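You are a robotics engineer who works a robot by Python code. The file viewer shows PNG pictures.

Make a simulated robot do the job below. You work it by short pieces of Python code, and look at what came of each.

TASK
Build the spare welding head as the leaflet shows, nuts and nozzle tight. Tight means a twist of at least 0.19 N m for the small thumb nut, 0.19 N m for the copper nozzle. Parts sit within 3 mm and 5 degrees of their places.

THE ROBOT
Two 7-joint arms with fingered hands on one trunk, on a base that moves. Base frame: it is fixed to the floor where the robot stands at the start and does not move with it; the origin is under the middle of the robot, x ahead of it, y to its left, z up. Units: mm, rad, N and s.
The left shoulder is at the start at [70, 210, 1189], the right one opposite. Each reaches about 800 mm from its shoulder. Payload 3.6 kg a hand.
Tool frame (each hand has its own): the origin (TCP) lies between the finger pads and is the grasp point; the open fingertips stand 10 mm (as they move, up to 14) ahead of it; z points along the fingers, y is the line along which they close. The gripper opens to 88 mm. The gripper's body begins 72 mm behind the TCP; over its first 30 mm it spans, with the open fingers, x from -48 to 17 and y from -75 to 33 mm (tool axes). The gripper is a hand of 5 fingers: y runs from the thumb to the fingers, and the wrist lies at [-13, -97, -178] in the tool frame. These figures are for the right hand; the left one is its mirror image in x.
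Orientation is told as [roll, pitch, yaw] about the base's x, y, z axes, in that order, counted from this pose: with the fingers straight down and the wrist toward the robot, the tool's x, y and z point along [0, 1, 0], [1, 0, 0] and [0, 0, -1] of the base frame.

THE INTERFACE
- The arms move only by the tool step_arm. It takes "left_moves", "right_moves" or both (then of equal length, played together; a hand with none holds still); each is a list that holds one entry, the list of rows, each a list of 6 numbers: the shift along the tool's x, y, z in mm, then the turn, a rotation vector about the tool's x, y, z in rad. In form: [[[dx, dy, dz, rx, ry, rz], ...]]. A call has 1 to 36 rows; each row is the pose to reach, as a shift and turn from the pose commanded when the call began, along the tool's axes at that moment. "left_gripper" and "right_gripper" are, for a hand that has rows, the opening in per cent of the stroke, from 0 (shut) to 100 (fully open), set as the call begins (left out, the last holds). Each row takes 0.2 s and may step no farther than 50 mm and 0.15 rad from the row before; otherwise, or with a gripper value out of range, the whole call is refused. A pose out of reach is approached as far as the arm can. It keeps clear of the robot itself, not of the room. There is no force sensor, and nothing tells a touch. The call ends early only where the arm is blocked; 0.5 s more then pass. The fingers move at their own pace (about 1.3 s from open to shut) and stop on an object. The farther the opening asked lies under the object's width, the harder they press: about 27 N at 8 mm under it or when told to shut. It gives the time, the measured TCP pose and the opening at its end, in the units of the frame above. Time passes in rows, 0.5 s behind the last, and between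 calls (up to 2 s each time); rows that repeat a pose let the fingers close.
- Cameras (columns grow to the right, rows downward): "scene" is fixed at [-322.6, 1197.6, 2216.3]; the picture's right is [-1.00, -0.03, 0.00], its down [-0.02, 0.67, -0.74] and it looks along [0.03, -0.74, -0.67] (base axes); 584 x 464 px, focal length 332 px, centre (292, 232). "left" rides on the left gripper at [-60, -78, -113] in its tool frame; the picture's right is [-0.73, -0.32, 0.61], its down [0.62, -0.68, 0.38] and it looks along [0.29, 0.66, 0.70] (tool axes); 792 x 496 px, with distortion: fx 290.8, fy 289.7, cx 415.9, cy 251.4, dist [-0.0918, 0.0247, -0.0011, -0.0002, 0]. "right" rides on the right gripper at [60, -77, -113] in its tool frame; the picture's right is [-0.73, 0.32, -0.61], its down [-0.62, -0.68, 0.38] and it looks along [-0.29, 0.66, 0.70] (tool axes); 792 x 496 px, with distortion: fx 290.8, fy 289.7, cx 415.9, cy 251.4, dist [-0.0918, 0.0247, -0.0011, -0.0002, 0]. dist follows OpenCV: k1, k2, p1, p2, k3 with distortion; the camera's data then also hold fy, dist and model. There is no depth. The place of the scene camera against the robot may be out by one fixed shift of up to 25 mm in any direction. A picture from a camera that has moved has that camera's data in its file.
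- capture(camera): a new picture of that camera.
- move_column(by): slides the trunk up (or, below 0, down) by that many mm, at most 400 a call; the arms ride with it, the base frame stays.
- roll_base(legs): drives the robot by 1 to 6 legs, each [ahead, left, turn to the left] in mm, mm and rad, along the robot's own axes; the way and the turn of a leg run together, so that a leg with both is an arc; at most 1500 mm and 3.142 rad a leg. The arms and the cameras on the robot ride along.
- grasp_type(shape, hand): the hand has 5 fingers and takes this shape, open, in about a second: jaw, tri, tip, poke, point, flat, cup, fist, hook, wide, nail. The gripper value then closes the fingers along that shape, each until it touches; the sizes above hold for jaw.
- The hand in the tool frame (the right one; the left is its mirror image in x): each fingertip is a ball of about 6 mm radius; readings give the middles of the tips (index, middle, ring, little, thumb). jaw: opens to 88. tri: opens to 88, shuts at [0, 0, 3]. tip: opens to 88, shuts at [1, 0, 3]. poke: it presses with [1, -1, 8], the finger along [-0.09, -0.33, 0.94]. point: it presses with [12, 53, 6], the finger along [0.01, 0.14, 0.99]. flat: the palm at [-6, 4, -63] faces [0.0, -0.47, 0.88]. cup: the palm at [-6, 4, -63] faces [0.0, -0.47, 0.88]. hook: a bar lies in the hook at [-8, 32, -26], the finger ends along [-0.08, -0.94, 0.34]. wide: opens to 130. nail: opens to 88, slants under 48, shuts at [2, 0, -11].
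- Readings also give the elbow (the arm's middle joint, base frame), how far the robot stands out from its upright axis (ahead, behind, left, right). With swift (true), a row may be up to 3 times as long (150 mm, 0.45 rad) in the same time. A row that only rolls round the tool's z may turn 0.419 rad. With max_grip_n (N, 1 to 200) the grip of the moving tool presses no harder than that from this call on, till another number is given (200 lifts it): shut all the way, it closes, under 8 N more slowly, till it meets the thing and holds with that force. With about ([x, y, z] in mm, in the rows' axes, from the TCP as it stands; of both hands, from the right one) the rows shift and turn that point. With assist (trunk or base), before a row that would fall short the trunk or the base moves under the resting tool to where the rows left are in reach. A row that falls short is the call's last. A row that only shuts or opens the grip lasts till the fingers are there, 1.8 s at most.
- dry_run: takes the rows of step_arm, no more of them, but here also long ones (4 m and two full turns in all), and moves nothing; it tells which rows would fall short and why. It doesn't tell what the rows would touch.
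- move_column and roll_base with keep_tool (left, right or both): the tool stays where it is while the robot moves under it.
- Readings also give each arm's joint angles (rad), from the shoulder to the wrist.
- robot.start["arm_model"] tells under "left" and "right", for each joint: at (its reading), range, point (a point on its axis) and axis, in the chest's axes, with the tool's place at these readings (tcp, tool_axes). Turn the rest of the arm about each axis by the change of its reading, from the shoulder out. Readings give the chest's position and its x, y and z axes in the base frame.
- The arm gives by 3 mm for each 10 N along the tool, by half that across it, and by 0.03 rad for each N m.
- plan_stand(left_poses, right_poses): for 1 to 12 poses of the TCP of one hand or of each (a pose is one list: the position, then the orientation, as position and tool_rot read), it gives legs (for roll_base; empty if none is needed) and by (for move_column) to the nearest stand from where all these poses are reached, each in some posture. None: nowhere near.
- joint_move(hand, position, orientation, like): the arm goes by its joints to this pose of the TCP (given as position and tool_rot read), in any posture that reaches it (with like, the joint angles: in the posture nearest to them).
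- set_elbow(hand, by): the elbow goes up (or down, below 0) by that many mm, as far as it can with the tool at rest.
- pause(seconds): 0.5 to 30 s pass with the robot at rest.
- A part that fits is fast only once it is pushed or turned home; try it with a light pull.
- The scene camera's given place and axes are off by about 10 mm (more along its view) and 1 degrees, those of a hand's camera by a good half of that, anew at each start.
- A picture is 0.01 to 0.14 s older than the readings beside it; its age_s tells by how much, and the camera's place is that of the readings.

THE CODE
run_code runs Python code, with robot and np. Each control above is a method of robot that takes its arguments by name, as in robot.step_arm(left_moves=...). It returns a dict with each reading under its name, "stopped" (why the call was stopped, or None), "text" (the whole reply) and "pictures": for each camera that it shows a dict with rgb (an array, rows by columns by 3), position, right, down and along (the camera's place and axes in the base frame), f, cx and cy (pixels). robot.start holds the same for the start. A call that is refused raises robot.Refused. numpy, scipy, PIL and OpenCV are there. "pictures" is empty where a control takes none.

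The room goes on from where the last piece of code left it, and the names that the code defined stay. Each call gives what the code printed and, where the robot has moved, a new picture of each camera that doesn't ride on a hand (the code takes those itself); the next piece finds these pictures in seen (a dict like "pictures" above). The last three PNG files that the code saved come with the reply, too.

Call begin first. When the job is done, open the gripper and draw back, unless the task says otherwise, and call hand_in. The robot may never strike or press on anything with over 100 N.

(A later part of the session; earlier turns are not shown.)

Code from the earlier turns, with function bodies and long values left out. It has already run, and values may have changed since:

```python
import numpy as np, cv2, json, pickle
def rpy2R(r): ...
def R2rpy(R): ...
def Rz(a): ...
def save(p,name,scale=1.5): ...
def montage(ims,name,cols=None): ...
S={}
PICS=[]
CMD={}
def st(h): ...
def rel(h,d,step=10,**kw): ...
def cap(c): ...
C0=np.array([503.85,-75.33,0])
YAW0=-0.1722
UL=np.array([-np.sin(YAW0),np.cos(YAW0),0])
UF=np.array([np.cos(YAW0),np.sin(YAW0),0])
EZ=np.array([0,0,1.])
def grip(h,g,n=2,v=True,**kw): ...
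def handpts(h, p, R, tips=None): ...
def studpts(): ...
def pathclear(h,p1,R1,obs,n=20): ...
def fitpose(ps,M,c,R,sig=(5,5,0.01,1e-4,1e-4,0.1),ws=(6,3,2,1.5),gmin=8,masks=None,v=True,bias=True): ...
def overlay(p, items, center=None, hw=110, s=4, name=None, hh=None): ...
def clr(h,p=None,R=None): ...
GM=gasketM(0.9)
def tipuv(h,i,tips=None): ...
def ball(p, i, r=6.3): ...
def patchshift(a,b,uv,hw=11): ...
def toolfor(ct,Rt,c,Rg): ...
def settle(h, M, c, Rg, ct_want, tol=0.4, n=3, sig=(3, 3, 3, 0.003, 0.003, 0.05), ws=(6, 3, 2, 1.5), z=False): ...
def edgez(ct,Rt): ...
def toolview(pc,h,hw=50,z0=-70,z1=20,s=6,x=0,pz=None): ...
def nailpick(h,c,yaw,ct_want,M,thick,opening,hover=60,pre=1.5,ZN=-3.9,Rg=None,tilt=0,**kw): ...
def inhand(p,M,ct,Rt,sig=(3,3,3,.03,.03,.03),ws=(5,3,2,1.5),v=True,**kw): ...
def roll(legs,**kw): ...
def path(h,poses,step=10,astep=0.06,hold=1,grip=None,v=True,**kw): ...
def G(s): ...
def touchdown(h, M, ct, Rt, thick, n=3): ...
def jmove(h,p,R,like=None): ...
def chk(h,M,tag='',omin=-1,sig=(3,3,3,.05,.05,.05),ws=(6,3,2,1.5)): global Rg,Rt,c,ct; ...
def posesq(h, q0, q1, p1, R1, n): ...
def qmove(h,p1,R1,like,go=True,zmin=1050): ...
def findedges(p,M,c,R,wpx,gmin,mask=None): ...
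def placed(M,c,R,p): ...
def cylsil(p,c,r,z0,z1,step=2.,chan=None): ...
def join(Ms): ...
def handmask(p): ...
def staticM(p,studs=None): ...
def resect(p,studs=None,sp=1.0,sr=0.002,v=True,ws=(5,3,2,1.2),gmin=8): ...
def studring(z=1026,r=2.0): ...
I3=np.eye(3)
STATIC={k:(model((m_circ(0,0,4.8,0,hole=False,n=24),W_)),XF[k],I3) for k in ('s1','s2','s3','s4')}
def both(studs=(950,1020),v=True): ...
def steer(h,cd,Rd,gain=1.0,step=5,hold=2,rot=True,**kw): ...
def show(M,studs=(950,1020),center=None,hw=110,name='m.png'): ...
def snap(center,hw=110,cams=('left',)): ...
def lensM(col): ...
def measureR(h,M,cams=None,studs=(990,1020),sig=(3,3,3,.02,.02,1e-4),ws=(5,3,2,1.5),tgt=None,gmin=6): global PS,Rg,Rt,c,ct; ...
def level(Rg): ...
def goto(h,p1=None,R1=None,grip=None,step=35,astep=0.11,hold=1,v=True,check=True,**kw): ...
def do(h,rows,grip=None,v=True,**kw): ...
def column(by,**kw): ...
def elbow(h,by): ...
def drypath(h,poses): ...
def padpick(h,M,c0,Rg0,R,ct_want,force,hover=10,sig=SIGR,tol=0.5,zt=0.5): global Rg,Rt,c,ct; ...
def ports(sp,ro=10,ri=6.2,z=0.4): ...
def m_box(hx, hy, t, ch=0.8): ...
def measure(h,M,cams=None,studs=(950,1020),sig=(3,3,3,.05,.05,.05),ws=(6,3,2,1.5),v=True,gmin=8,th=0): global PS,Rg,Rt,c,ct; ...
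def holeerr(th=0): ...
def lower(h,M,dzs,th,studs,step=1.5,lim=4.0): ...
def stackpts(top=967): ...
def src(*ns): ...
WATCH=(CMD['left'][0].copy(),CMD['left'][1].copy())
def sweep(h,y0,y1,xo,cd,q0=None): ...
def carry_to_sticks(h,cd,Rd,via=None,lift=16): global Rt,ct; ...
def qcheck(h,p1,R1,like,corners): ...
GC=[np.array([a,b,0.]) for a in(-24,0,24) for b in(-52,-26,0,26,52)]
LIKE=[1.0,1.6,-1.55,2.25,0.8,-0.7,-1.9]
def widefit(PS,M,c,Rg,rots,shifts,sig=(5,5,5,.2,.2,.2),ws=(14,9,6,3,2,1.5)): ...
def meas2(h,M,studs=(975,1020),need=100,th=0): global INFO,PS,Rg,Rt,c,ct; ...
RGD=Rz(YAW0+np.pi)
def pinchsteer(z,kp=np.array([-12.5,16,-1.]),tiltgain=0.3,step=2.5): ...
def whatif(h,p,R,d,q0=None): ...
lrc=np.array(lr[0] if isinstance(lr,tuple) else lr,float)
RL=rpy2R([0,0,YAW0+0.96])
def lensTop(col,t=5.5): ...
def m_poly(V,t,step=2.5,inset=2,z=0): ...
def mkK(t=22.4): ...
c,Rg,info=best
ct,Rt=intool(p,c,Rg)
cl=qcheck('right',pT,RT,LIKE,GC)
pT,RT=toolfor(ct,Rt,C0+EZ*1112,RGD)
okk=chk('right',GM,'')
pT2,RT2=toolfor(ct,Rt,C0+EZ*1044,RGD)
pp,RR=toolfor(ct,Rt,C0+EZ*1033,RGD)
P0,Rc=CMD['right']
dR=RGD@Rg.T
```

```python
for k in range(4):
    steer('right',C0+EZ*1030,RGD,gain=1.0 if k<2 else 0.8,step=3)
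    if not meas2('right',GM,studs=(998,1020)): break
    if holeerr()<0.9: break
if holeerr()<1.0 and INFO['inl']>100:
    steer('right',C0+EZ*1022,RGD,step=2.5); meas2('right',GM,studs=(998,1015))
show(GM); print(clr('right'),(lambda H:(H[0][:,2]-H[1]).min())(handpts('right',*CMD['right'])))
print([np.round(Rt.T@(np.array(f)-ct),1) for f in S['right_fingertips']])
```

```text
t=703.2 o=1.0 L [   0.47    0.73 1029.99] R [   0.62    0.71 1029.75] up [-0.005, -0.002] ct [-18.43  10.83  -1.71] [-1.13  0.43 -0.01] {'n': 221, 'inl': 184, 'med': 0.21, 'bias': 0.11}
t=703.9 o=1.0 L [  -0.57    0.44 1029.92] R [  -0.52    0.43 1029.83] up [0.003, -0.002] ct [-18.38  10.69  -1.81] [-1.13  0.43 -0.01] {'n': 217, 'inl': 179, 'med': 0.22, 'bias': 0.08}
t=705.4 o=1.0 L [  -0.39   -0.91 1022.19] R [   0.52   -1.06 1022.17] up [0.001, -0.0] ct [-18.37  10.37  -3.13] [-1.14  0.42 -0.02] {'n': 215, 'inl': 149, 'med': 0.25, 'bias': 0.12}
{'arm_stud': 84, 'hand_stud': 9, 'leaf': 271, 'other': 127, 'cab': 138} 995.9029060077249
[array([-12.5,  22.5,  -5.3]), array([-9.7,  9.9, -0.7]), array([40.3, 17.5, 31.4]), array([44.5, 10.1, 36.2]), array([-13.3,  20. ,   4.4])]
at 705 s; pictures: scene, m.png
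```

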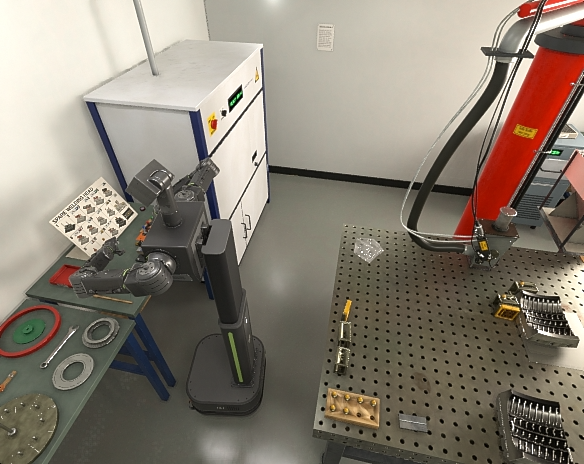

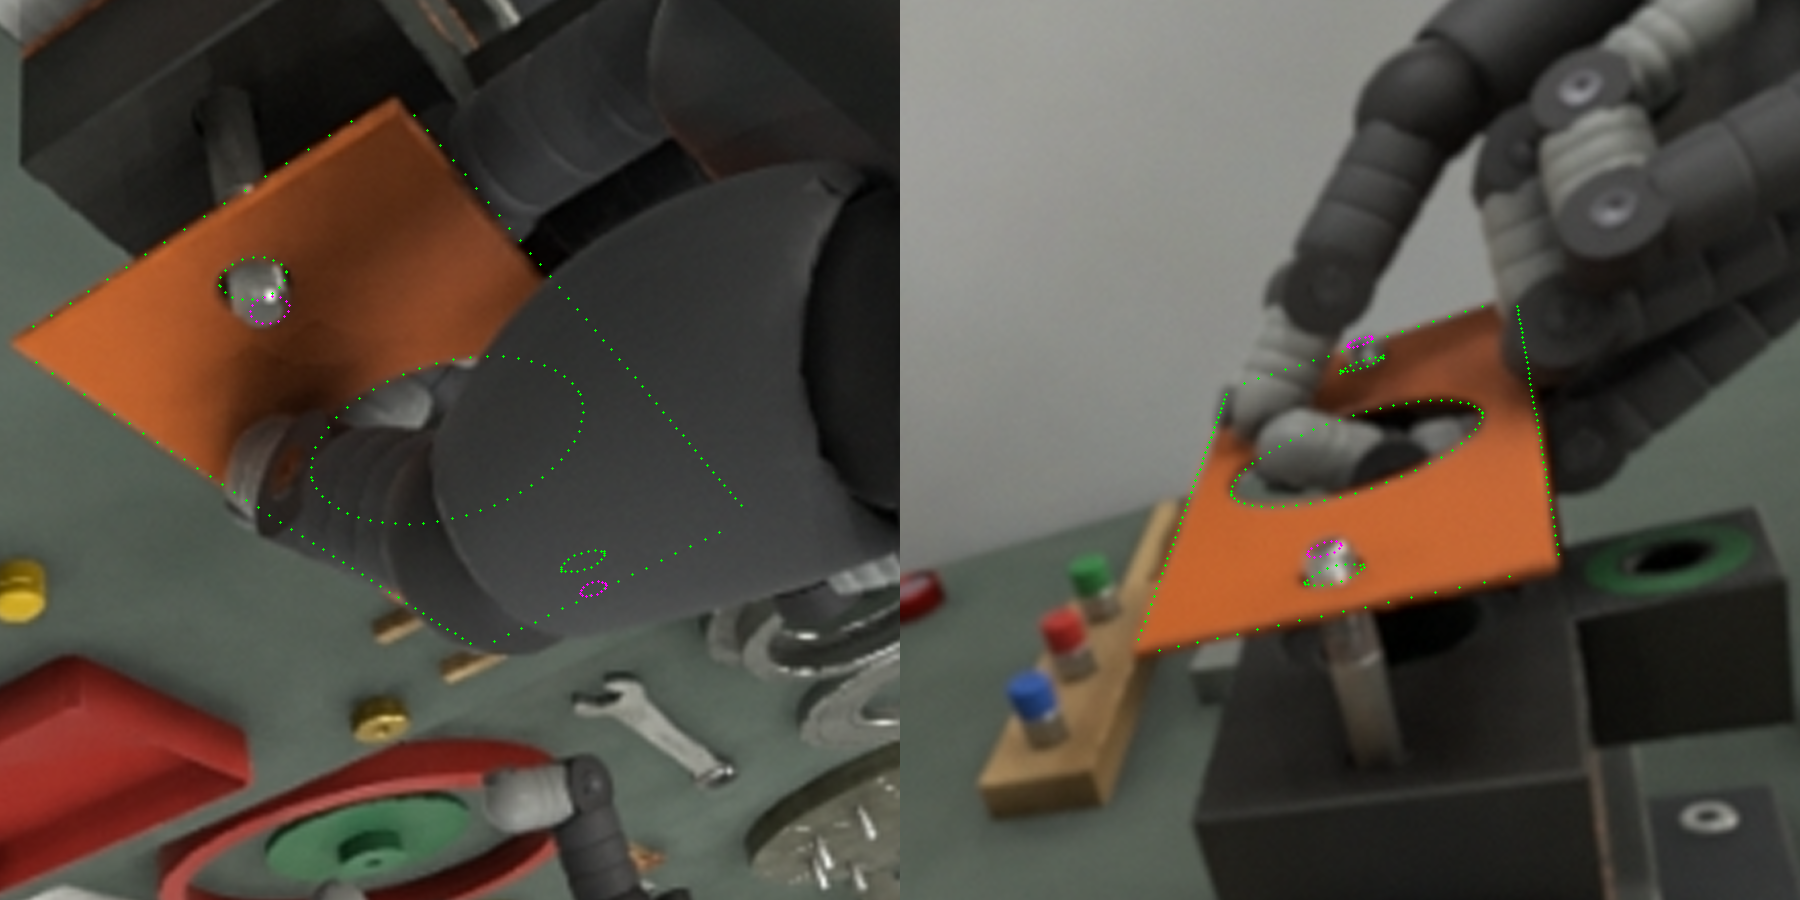

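```python
rel('right',[0,0.5,-2],step=2,hold=1,v=False)
grip('right',11/0.88,n=2)
P0,Rc=CMD['right']; print(R2rpy(Rc))
Rb2=rpy2R([-0.42,1.06,2.56]); Pn=P0+UL*3-UF*3-EZ*2
low=lambda P,R:round((lambda H:(H[0][:,2]-H[1]).min())(handpts('right',P,R)),1)
print(low(P0,Rc),low(Pn,Rb2),pathclear('right',Pn,Rb2,[studpts()]))
path('right',[(Pn,Rb2,2)],astep=0.05,hold=1)
p=cap('right');pl=cap('left')
montage([overlay(q,[studring()],center=C0+EZ*1010,hw=130,s=3.5) for q in (p,pl)],'m.png')
```

```text
open 9.8 [[6.8, 9.5, 2.8], [-7.4, 11.2, 2.4], [-21.5, -3.8, -51.9], [-31.6, -5.5, -56.7], [0.3, -9.3, 2.1]] dev [-0.4 -1.  -1.6]
[-0.76  1.07  2.5 ]
991.6 993.0 [11]
t=710 r p=[510.2, -89.4, 1022.0] r=[-0.421, 1.06, 2.561] dev=[1.3, -0.1, 0.5] [0, 0, 2] open=11.1 q=[1.57, 1.6, -2.16, 2.28, 0.76, -0.76, -1.87] cab=213
at 710 s; pictures: scene, m.png
```

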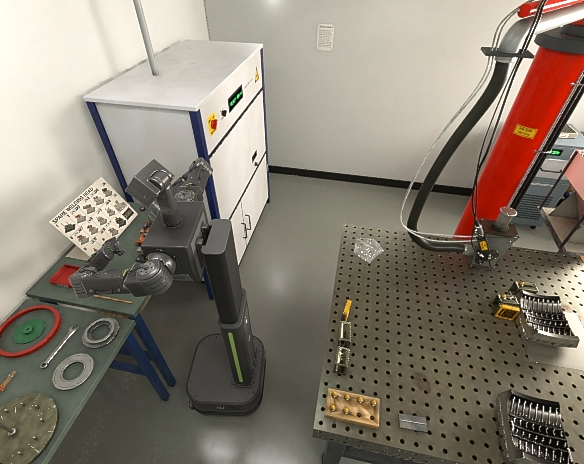

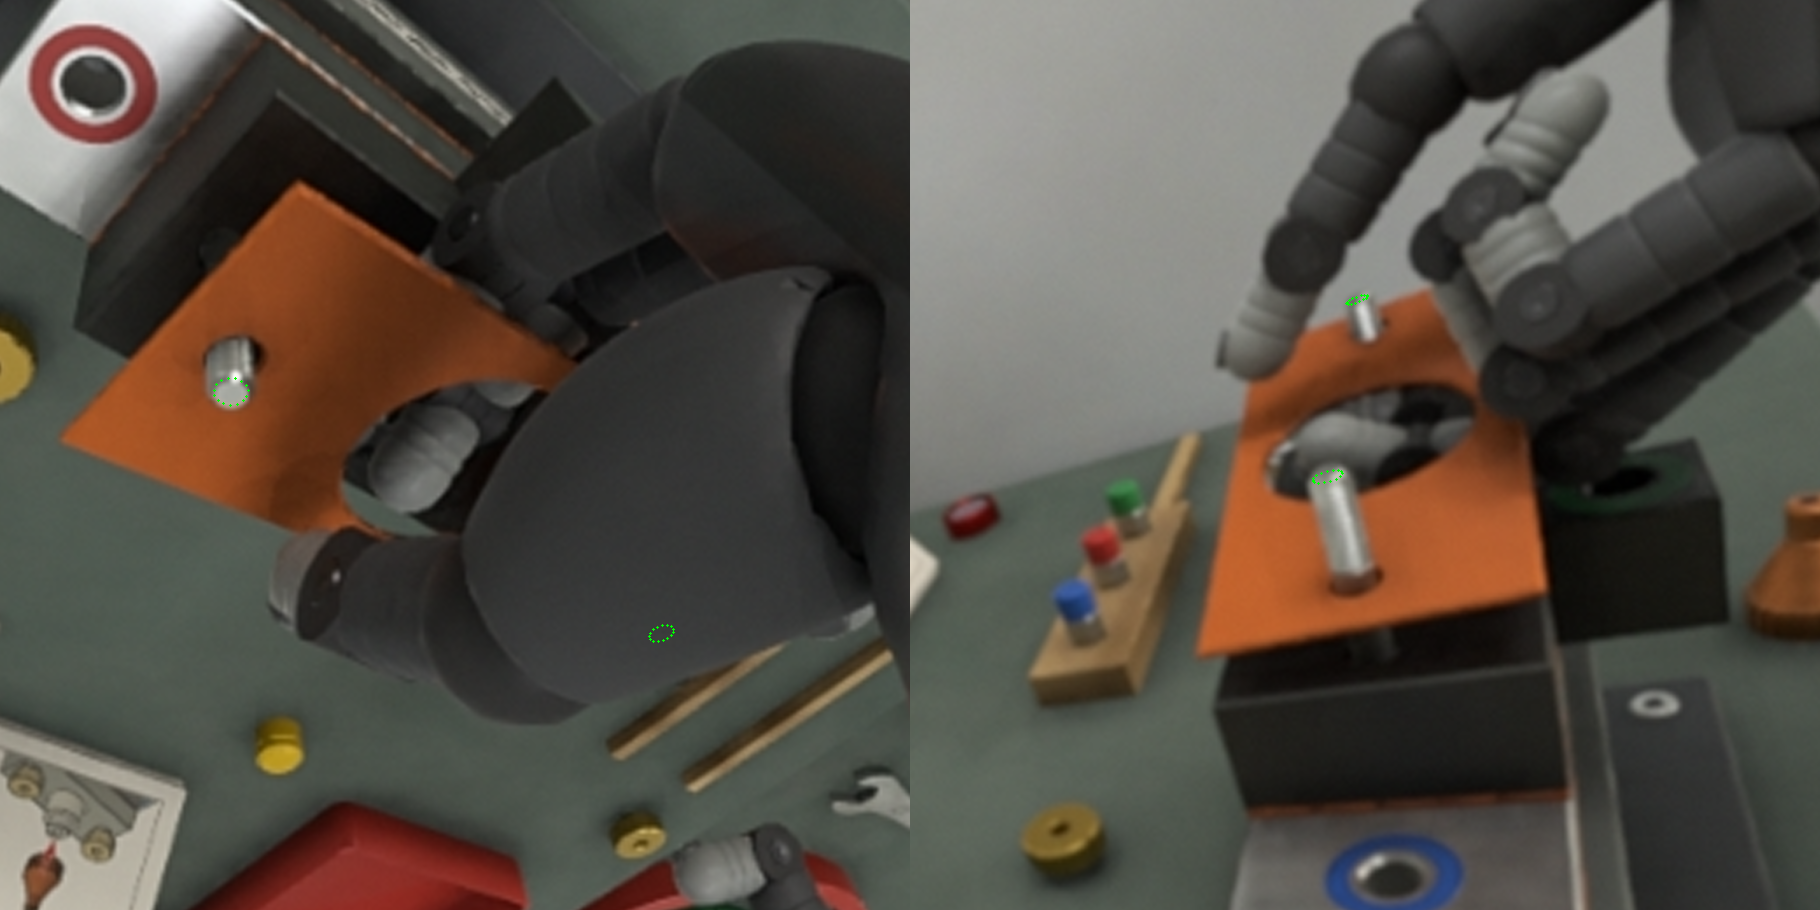

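```python
P0,Rc=CMD['right']
path('right',[(P0-UF*25,None,4)],hold=1)
pl0=cap('left')
path('right',[(P0-UF*66,None,7)],hold=2)
p=cap('right');pl=cap('left')
montage([overlay(q,[studring()],center=C0+EZ*1005,hw=130,s=2.5) for q in (pl0,pl,p)],'m.png')
```

```text
t=711 r p=[484.3, -85.6, 1022.3] r=[-0.419, 1.061, 2.562] dev=[0.0, -0.6, 0.8] [-1, -1, 1] open=11.2 q=[1.54, 1.67, -2.17, 2.36, 0.7, -0.77, -1.86] cab=210
t=713 r p=[443.6, -78.3, 1021.7] r=[-0.419, 1.061, 2.562] dev=[-0.3, -0.3, 0.2] [-1, -1, 1] open=11.2 q=[1.48, 1.78, -2.19, 2.47, 0.58, -0.78, -1.83] cab=204
at 713 s; pictures: scene, m.png
```

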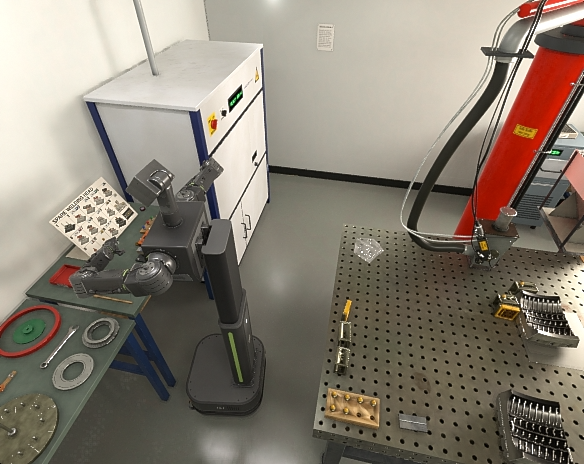

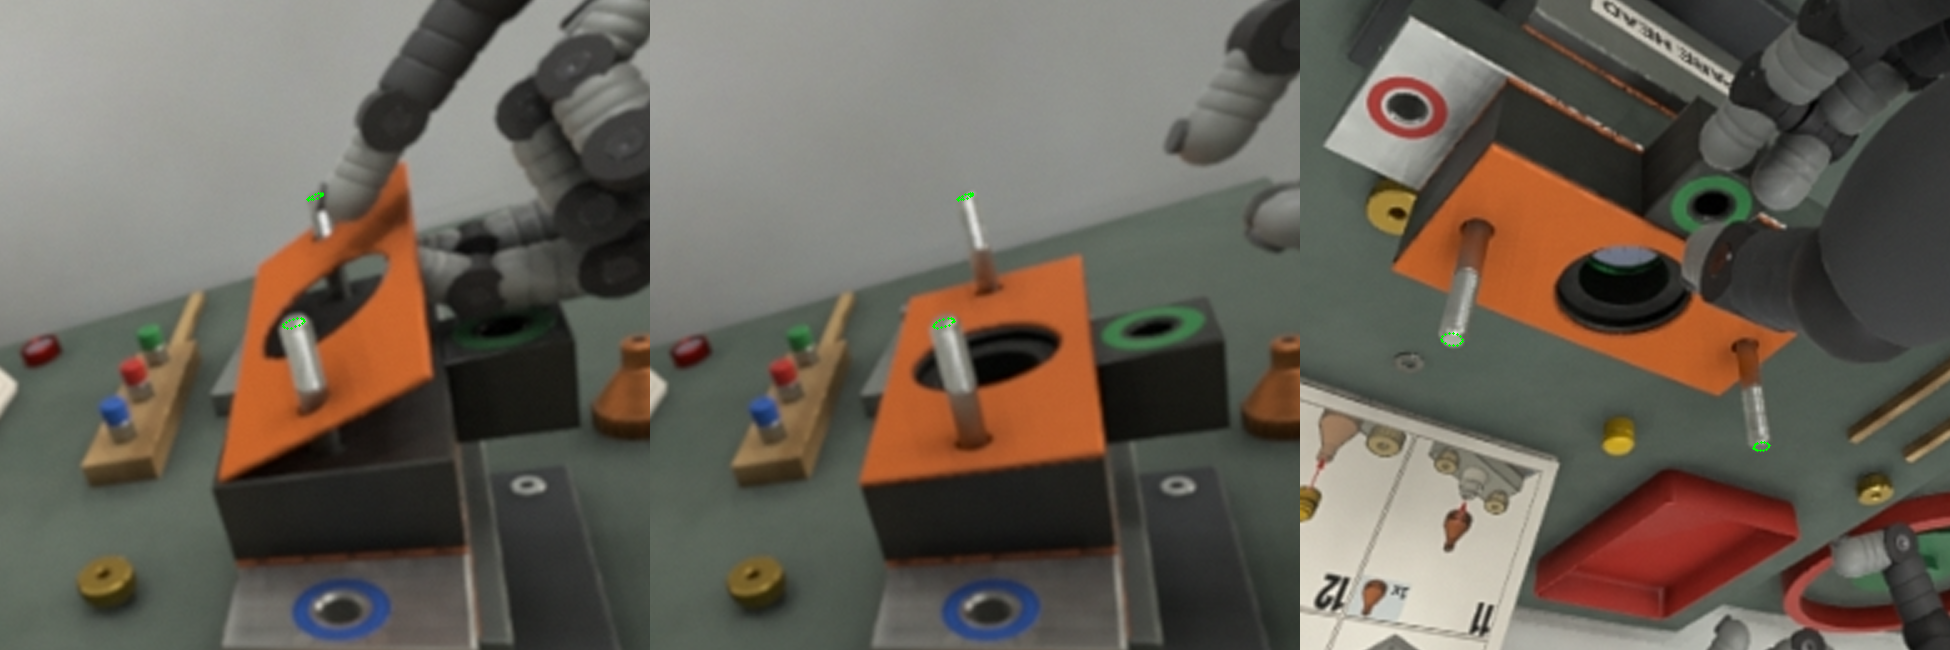

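```python
PS=list(both((1000,1020),v=False)); g3=fitpose(PS,GM,C0+EZ*995,Rz(YAW0),sig=(3,3,3,.03,.03,.03),v=False); print(g3[0],g3[1][:,2],g3[2])
STATIC['g3']=(GM,g3[0],g3[1]); STATIC.pop('kb',None)
P0,Rc=CMD['right']
print(pathclear('right',C0+EZ*1110-UL*15,Rc,[studpts()]))
goto('right',P0+UF*10+EZ*25,step=12,v=False)
goto('right',C0+EZ*1110-UL*15,step=25,v=False)
qmove('right',[560,-170,1110],[0,0,-0.1],[1.5,1.5,-1.8,2.0,1.0,-0.8,0.8])
print(clr('right'),S['robot x, y, heading'],S['chest position'])
for d in ([0,-100,-110],[0,-130,-110]):
    for yw in (-1.2,-1.0,-0.8): print(d,yw,whatif('right',lrc,[0,0,yw],np.array(d,float),np.array([1.4,0.9,-2,0.8,1.2,-0.8,1.3])))
```

```text
[503.46 -75.61 995.44] [0. 0. 1.] {'n': 338, 'inl': 310, 'med': 0.15, 'bias': -0.03}
[38]
rows 26 lowest 1080 q1 [ 1.56  1.63 -1.73  1.98  1.14 -0.86  0.62] xy range [ 503.57 -170.   1099.28] [ 560.    -97.03 1110.  ]
t=719 r p=[519.0, -153.9, 1099.9] r=[-0.61, 0.432, 1.068] dev=[0.0, -0.8, -0.1] [6, 1, -3] open=11.2 q=[1.57, 1.7, -1.78, 2.21, 1.12, -0.92, -0.73] cab=210
t=722 r p=[560.2, -169.9, 1109.5] r=[0.004, -0.002, -0.103] dev=[0.2, 0.1, -0.5] [4, -2, -3] open=11.2 q=[1.55, 1.64, -1.72, 2.0, 1.14, -0.86, 0.63] cab=212
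{'arm_stud': 172, 'hand_stud': 100, 'leaf': 243, 'other': 168, 'cab': 142} [102.9, 273.8, -0.004] [105.1, 270.1, 1338.8]
[0, -100, -110] -1.2 {'e': 0.0, 'q': [1.3, 0.72, -1.87, 0.31, 1.38, -0.83, 1.07], 'stud': 114, 'leaf': 22, 'cabA': 95, 'cabH': 46}
[0, -100, -110] -1.0 {'e': 0.0, 'q': [1.33, 0.84, -1.89, 0.51, 1.38, -0.73, 0.96], 'stud': 149, 'leaf': 26, 'cabA': 86, 'cabH': 43}
[0, -100, -110] -0.8 {'e': 0.0, 'q': [1.32, 0.9, -1.83, 0.56, 1.46, -0.64, 0.69], 'stud': 163, 'leaf': 31, 'cabA': 75, 'cabH': 42}
[0, -130, -110] -1.2 {'e': 0.0, 'q': [1.4, 0.83, -1.98, 0.67, 1.24, -0.89, 1.36], 'stud': 173, 'leaf': 22, 'cabA': 95, 'cabH': 46}
[0, -130, -110] -1.0 {'e': 0.0, 'q': [1.41, 0.91, -1.98, 0.76, 1.24, -0.77, 1.2], 'stud': 193, 'leaf': 26, 'cabA': 86, 'cabH': 43}
[0, -130, -110] -0.8 {'e': 0.0, 'q': [1.4, 0.96, -1.95, 0.8, 1.3, -0.66, 0.96], 'stud': 206, 'leaf': 31, 'cabA': 75, 'cabH': 42}
at 722 s; pictures: scene
```

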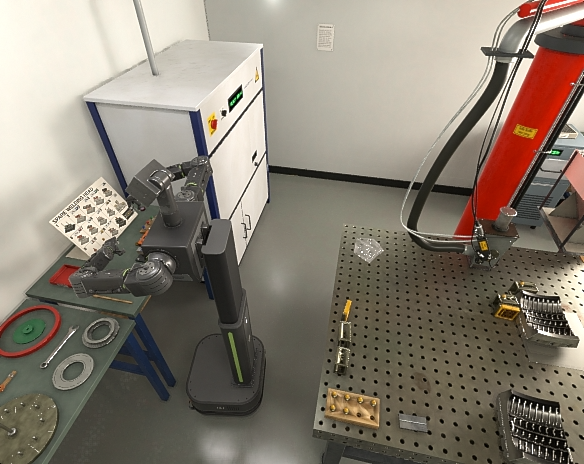

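```python
goto('right',[630,-290,1060],[0,0,-1.1],grip=48/0.88,max_grip_n=10); print(clr('right'))
column(-110,keep_tool='both')
goto('right',[660,-370,1010],[0,0,-1.1]); print(clr('right'))
roll([[0,-125,0]],keep_tool='both'); print(clr('right'),clr('left'))
goto('right',lrc+EZ*80,[0,0,-1.0]); print(clr('right'))
p=cap('right'); save(p,'r.png'); RINGPIC=[p]
```

```text
t=724 r p=[629.7, -289.4, 1058.0] r=[-0.003, 0.004, -1.101] dev=[-0.3, 0.6, -2.0] [2, 4, -1] open=47.2 q=[1.43, 1.27, -1.7, 1.43, 0.89, -1.17, 1.49] cab=255
{'arm_stud': 173, 'hand_stud': 172, 'leaf': 139, 'other': 201, 'cab': 182}
chest [106.4, 271.7, 1229.7] None
left cmd-meas [-0.53  0.   -1.16] [ 1.19 -0.18  1.93] rms 0.4361254226935987
right cmd-meas [-0.62  0.15 -0.33] [ 7.45 -4.52  3.5 ] rms 0.4452343259921215
t=728 r p=[660.6, -371.9, 1009.6] r=[-0.002, 0.001, -1.101] dev=[0.6, -1.9, -0.4] [0, 2, -1] open=47.2 q=[1.53, 1.15, -1.66, 0.97, 1.06, -1.1, 1.09] cab=274
{'arm_stud': 179, 'hand_stud': 200, 'leaf': 76, 'other': 259, 'cab': 117}
base [102.0, 147.6, 0.002] None
left cmd-meas [-2.   -0.13  0.52] [1.03 2.36 2.79] rms 0.47126791621501496
right cmd-meas [ 0.66 -1.95 -0.05] [ 0.87 -2.   -0.8 ] rms 0.48268746873986557
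{'arm_stud': 202, 'hand_stud': 200, 'leaf': 76, 'other': 261, 'cab': 79} {'arm_stud': 161, 'hand_stud': 100, 'leaf': 189, 'other': 261, 'cab': 532}
t=732 r p=[696.2, -450.4, 970.7] r=[-0.001, 0.002, -1.0] dev=[-1.4, -0.0, -0.9] [1, 2, 0] open=47.2 q=[1.41, 1.04, -1.61, 0.93, 1.03, -1.02, 1.1] cab=174
{'arm_stud': 229, 'hand_stud': 258, 'leaf': 58, 'other': 332, 'cab': 43}
at 732 s; pictures: scene, r.png
```

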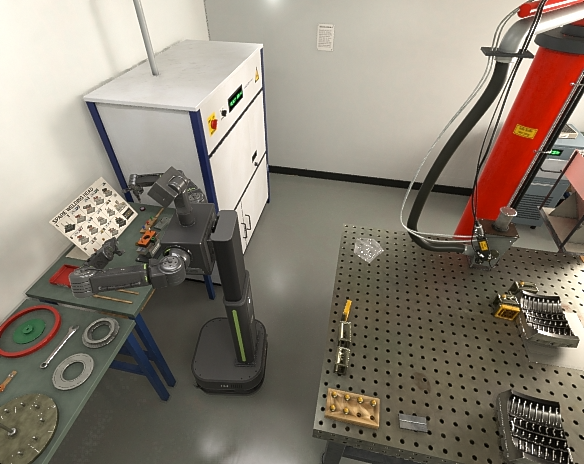

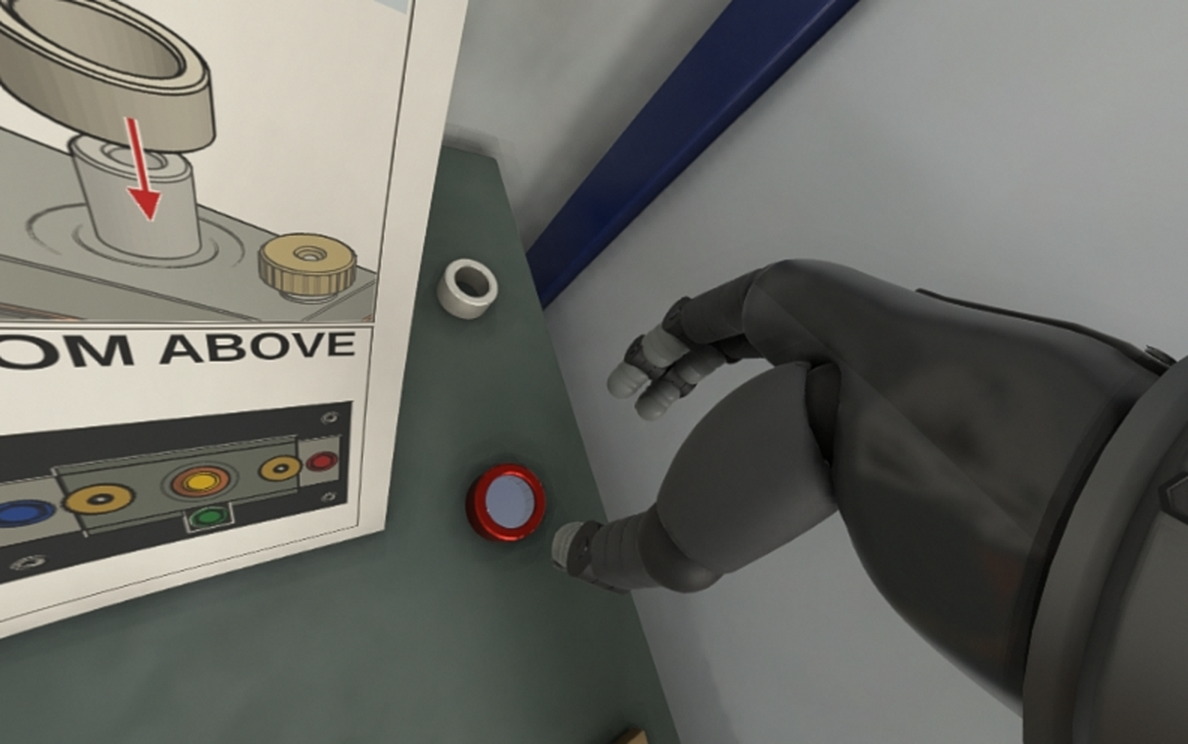

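```python
LR=lensM('r'); lrc,_,info=fitpose(p,LR,lrc,I3,sig=(4,4,1,1e-4,1e-4,1e-4),v=False); print(lrc,info)
R=rpy2R([0,0,-1.0]); print(clr('right',lrc,R))
goto('right',lrc+EZ*35,step=20,hold=2,v=False); RINGPIC.append(cap('right'))
p=padpick('right',LR,lrc,I3,R,[0,0.3,0],10); RINGPIC.append(p); print(clr('right'))
rel('right',[0,0,8],step=4,hold=1,v=False); chk('right',LR,'lift',sig=(3,3,3,.03,.03,1e-4))
rel('right',[0,0,40],step=10,hold=1,v=False); chk('right',LR,'lift',sig=(3,3,3,.03,.03,1e-4))
overlay(PICS[-1],[(LR,c,Rg)],center=c,hw=80,s=5,name='m.png'); save(RINGPIC[-1],'r.png')
```

```text
[ 697.98 -450.71  892.6 ] {'n': 120, 'inl': 110, 'med': 0.14, 'bias': -0.05}
{'arm_stud': 181, 'hand_stud': 236, 'leaf': 26, 'other': 315, 'cab': 43, 'ik': 0.0, 'q': [1.25, 0.91, -1.61, 0.7, 1.06, -0.83, 1.11]}
 settle [-0.01 -0.85 10.07] [-0.  0. -1.] {'n': 117, 'inl': 107, 'med': 0.15, 'bias': -0.08}
 settle [ 0.14 -0.3   8.91] [ 0.  0. -1.] {'n': 114, 'inl': 102, 'med': 0.16, 'bias': -0.09}
 settle [-0.56 -0.11  9.64] [ 0.  0. -1.] {'n': 115, 'inl': 103, 'med': 0.15, 'bias': -0.1}
 settle [-0.31 -0.27  0.08] [-0.  0. -1.] {'n': 112, 'inl': 94, 'med': 0.13, 'bias': -0.08}
open 25.8 [[8.1, 18.0, 3.7], [-6.6, 18.7, 3.8], [-20.5, -6.3, -50.7], [-30.6, -7.4, -55.2], [-0.1, -20.9, 2.7]] dev [ 0.6  0.4 -0.5]
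{'arm_stud': 189, 'hand_stud': 234, 'leaf': 26, 'other': 318, 'cab': 44}
lift t=740.4 open=25.8 [-0.69 -0.67  0.  ] [0.02, 0.008, -0.999] {'n': 106, 'inl': 98, 'med': 0.11, 'bias': -0.1} 
lift t=741.7 open=25.8 [-0.72 -0.64  0.03] [0.021, 0.008, -0.999] {'n': 106, 'inl': 101, 'med': 0.09, 'bias': -0.11}
at 742 s; pictures: scene, m.png, r.png
```

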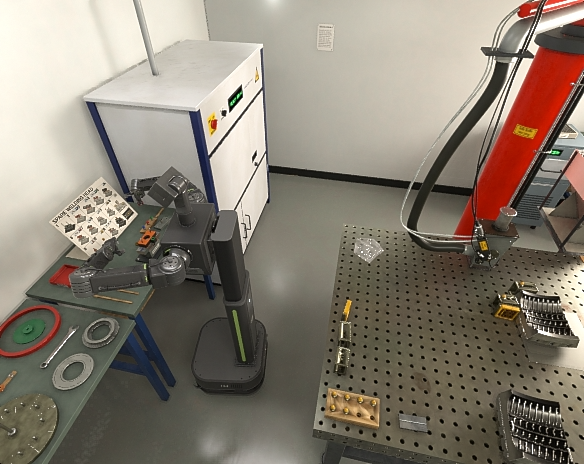

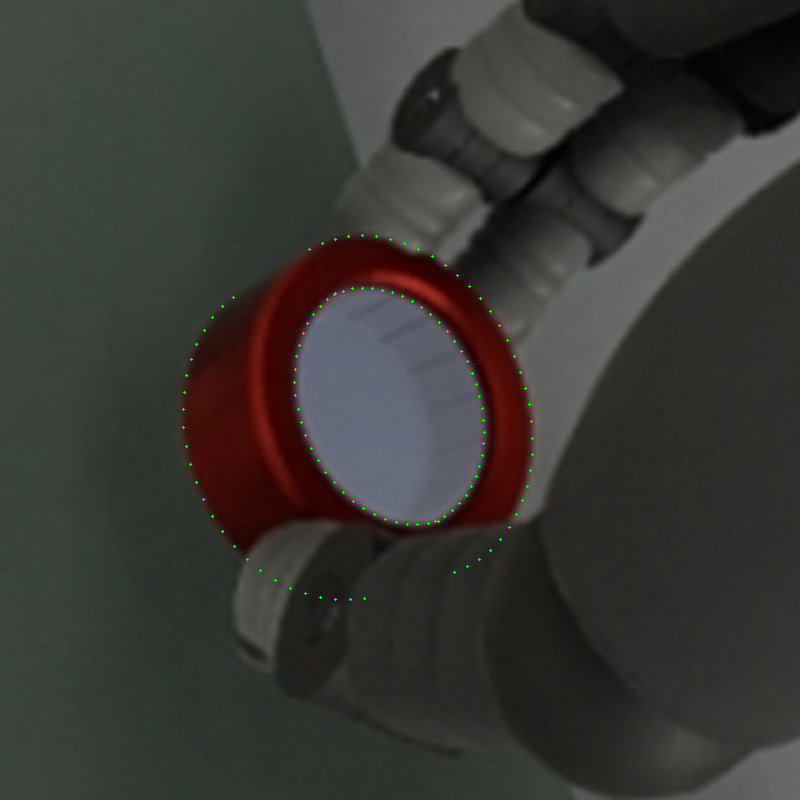

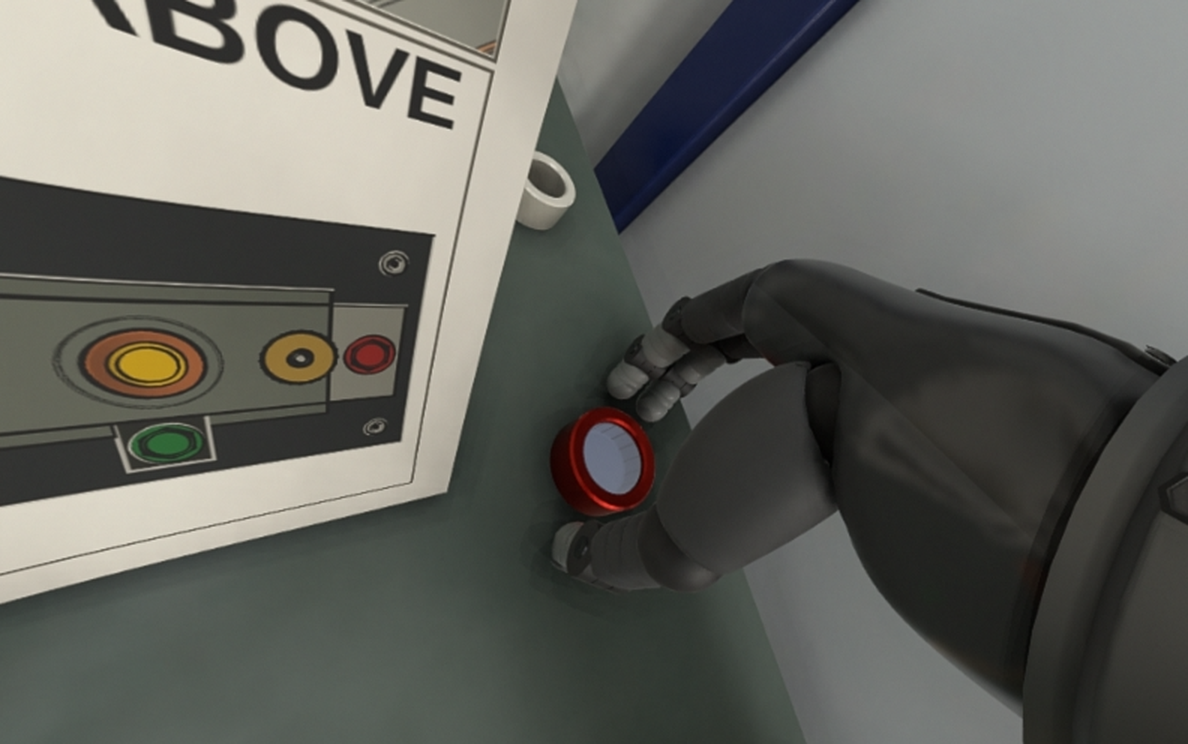

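```python
goto('right',[675,-400,1000],step=25,v=False); print(clr('right'))
roll([[0,120,0]],keep_tool='both'); print(clr('right'))
goto('right',[620,-280,1070],v=False)
column(70,keep_tool='both'); print(clr('right'),st('right'))
goto('right',[590,-210,1090],[0,0,-0.4],v=False)
chk('right',LR,'',sig=(3,3,3,.03,.03,1e-4))
goto('right',C0+EZ*1085-RL@ct,RL); print(clr('right'))
goto('right',C0+EZ*1035-RL@ct,RL,step=20,hold=2,v=False); measureR('right',LR,studs=(1000,1020)); print(clr('right'))
show(LR)
```

```text
{'arm_stud': 222, 'hand_stud': 222, 'leaf': 59, 'other': 291, 'cab': 79}
base [105.6, 269.8, -0.002] None
left cmd-meas [-2.    1.31  0.77] [-1.3   1.57  3.57] rms 0.47755812495170796
right cmd-meas [-1.42  0.7  -0.09] [ 0.01  0.8  -0.7 ] rms 0.4538067278146553
{'arm_stud': 176, 'hand_stud': 221, 'leaf': 60, 'other': 281, 'cab': 90}
chest [106.9, 266.3, 1307.8] None
left cmd-meas [-0.6   0.11  1.47] [1.81 0.26 5.84] rms 0.4775581249517258
right cmd-meas [ 0.85 -1.36 -0.09] [-3.73 -1.65 -0.65] rms 0.38306127713336524
{'arm_stud': 171, 'hand_stud': 167, 'leaf': 158, 'other': 197, 'cab': 167} t=750 r p=[619.2, -277.2, 1069.5] r=[-0.002, 0.001, -0.999] dev=[-0.9, 1.4, 0.1] [4, 2, 1] open=27.1 q=[1.43, 1.35, -1.58, 1.57, 0.9, -1.24, 1.38] cab=239
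 t=751.3 open=27.1 [-0.66 -0.85 -0.28] [0.004, 0.001, -0.999] {'n': 106, 'inl': 98, 'med': 0.09, 'bias': -0.14} 
t=755 r p=[504.1, -73.5, 1084.3] r=[0.009, -0.001, 0.787] dev=[0.1, 0.8, -0.4] [7, 6, -1] open=27.1 q=[1.34, 1.67, -1.51, 2.12, 1.78, -0.82, -0.47] cab=209
{'arm_stud': 141, 'hand_stud': 51, 'leaf': 287, 'other': 95, 'cab': 137}
t=756.0 o=27.2 err [  -1.52   -0.75 1036.07] up [-0.007, -0.0] ct [-0.77 -0.28  0.38] tool-cmd [-2.   -1.08  1.73] {'n': 201, 'inl': 142, 'med': 0.17, 'bias': -0.12}
{'arm_stud': 94, 'hand_stud': 13, 'leaf': 262, 'other': 85, 'cab': 139}
at 756 s; pictures: scene, m.png
```

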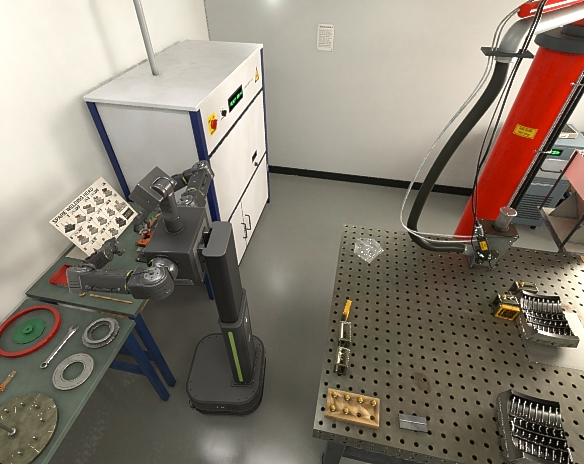

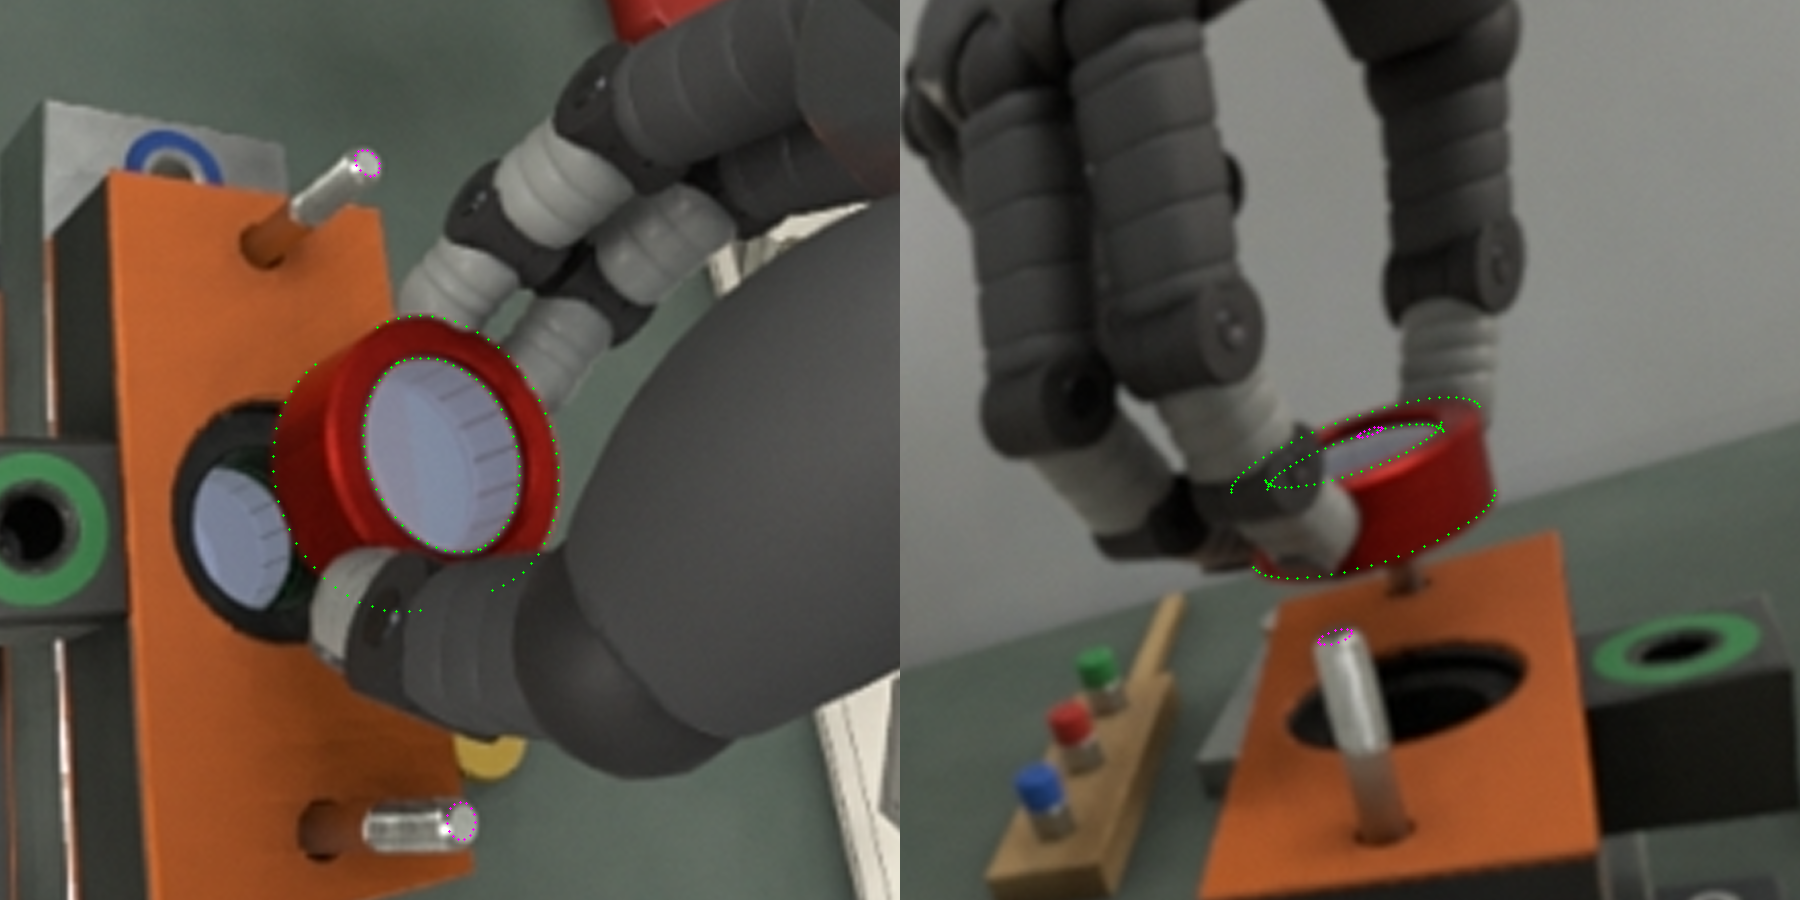

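```python
TG=np.array([503.55,-75.7,0]); SD=(1002,1020)
for z,stp,g in ((1015,8,1),(1010,3,0.8),(1008.5,1.5,0.7)):
    cd=np.r_[c[:2]+g*(TG[:2]-c[:2]),z]; steer('right',cd,level(Rg),step=stp); measureR('right',LR,tgt=TG,studs=SD)
for k in range(2):
    e=(c-TG)[:2]
    if np.linalg.norm(e)<0.5: break
    rel('right',np.r_[-0.6*e,0],step=1,hold=2,v=False); measureR('right',LR,tgt=TG,studs=SD)
e=(c-TG)[:2]
rel('right',np.r_[-0.5*e,1005.6-c[2]],step=1.2,hold=2,v=False); measureR('right',LR,tgt=TG,studs=SD)
show(LR)
```

```text
t=757.1 o=27.2 err [   0.44    0.14 1014.06] up [0.005, -0.006] ct [-0.8  -0.34  0.3 ] tool-cmd [-1.53 -0.88  0.73] {'n': 177, 'inl': 151, 'med': 0.15, 'bias': -0.12}
t=758.0 o=27.3 err [   1.12   -0.6  1009.81] up [-0.002, 0.002] ct [-1.13 -0.24  0.19] tool-cmd [-0.8  -1.34  0.43] {'n': 172, 'inl': 146, 'med': 0.11, 'bias': -0.13}
t=758.9 o=27.2 err [  -0.12    0.91 1008.52] up [0.003, 0.005] ct [-0.67 -0.38  0.08] tool-cmd [-0.83 -0.48  0.33] {'n': 168, 'inl': 122, 'med': 0.17, 'bias': -0.15}
t=759.6 o=27.2 err [  -0.01    0.94 1008.55] up [0.002, 0.005] ct [-0.71 -0.32  0.16] tool-cmd [-0.86  0.09  0.44] {'n': 169, 'inl': 127, 'med': 0.16, 'bias': -0.16}
t=760.4 o=27.2 err [  -0.01    0.92 1008.54] up [0.001, 0.003] ct [-0.72 -0.3   0.2 ] tool-cmd [-0.88  0.63  0.47] {'n': 168, 'inl': 126, 'med': 0.15, 'bias': -0.14}
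t=761.5 o=27.5 err [  -0.16   -0.25 1005.68] up [0.005, -0.001] ct [-0.25 -0.37  0.14] tool-cmd [-0.65 -0.36  0.49] {'n': 181, 'inl': 136, 'med': 0.18, 'bias': -0.19}
at 762 s; pictures: scene, m.png
```

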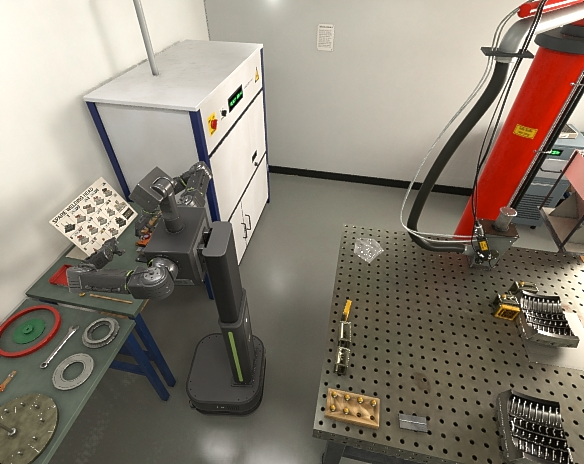

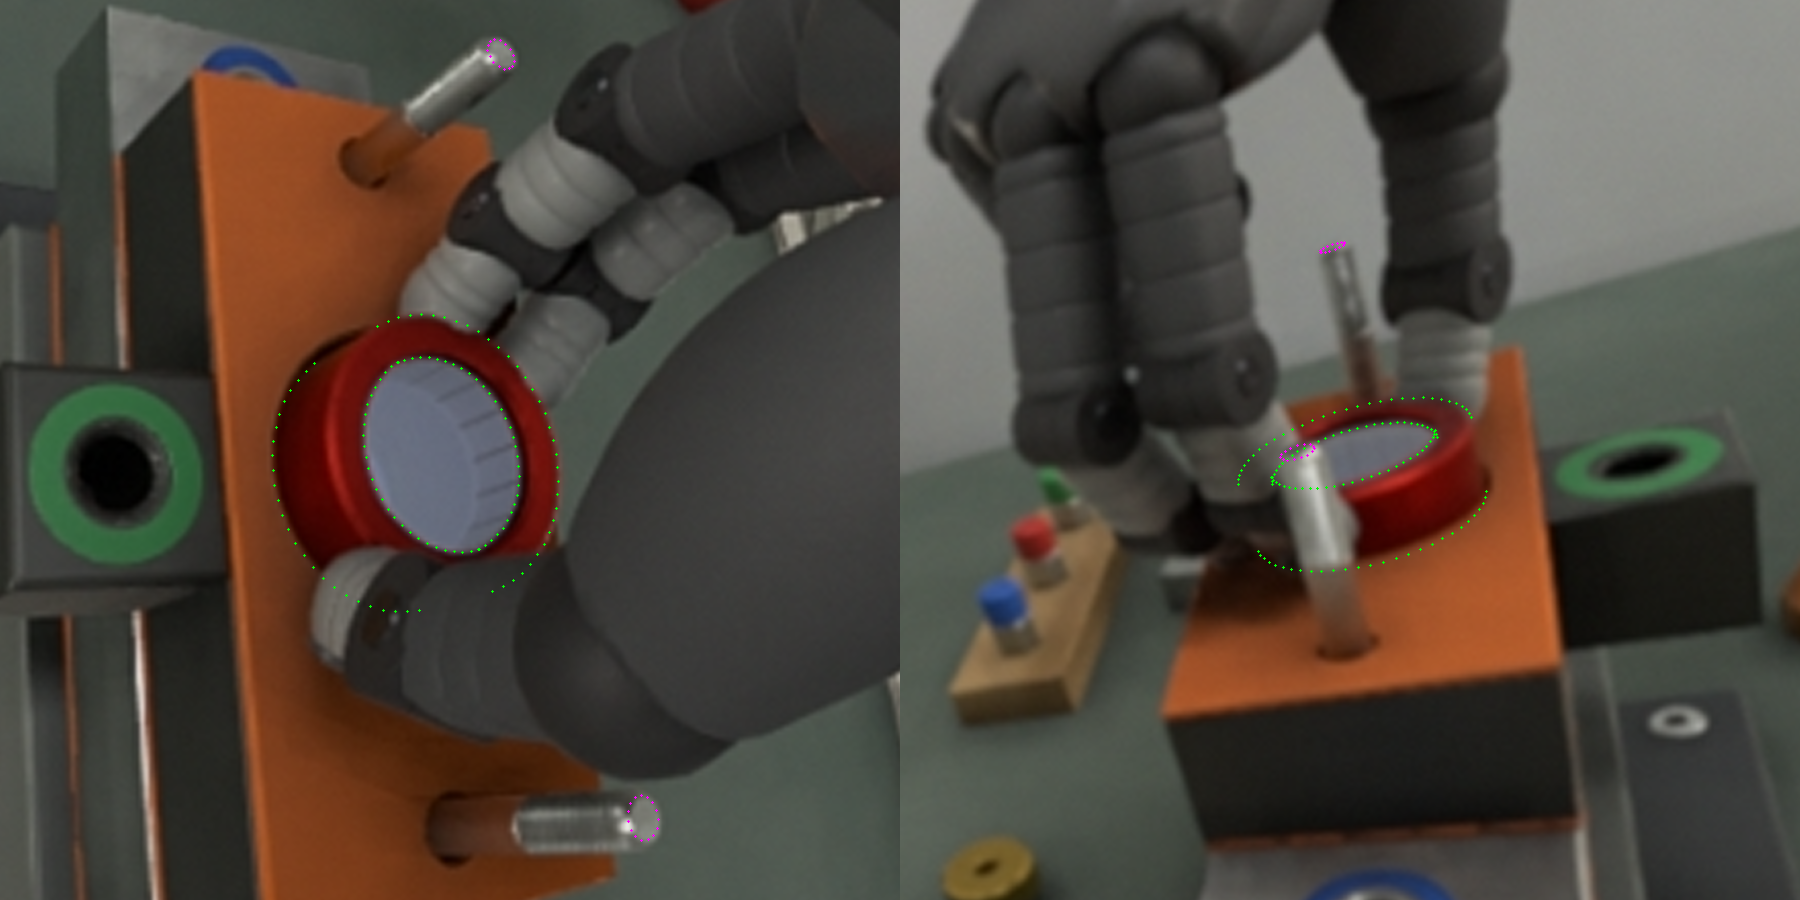

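```python
grip('right',39/0.88,n=3)
rel('right',[0,0,14],step=4,hold=0,v=False); rel('right',[0,0,26],step=10,hold=1,v=False)
LRt=lensTop('r',6)
PS=list(both(SD,v=False)); c,Rg,info=fitpose(PS,LRt,TG+EZ*1002.6,I3,sig=(3,3,3,.05,.05,1e-4),ws=(6,4,2,1.5),v=False,gmin=6); print(c,Rg[:,2],info)
show(LRt,hw=80)
```

```text
open 39.1 [[8.1, 24.8, 3.2], [-7.7, 23.7, 2.3], [-21.2, -4.3, -55.0], [-31.0, -4.5, -58.8], [0.9, -26.8, 2.6]] dev [-0.1 -0.6 -0.1]
[ 503.35  -75.93 1003.24] [-0.01  0.    1.  ] {'n': 138, 'inl': 109, 'med': 0.11, 'bias': 0.06}
at 766 s; pictures: scene, m.png
```

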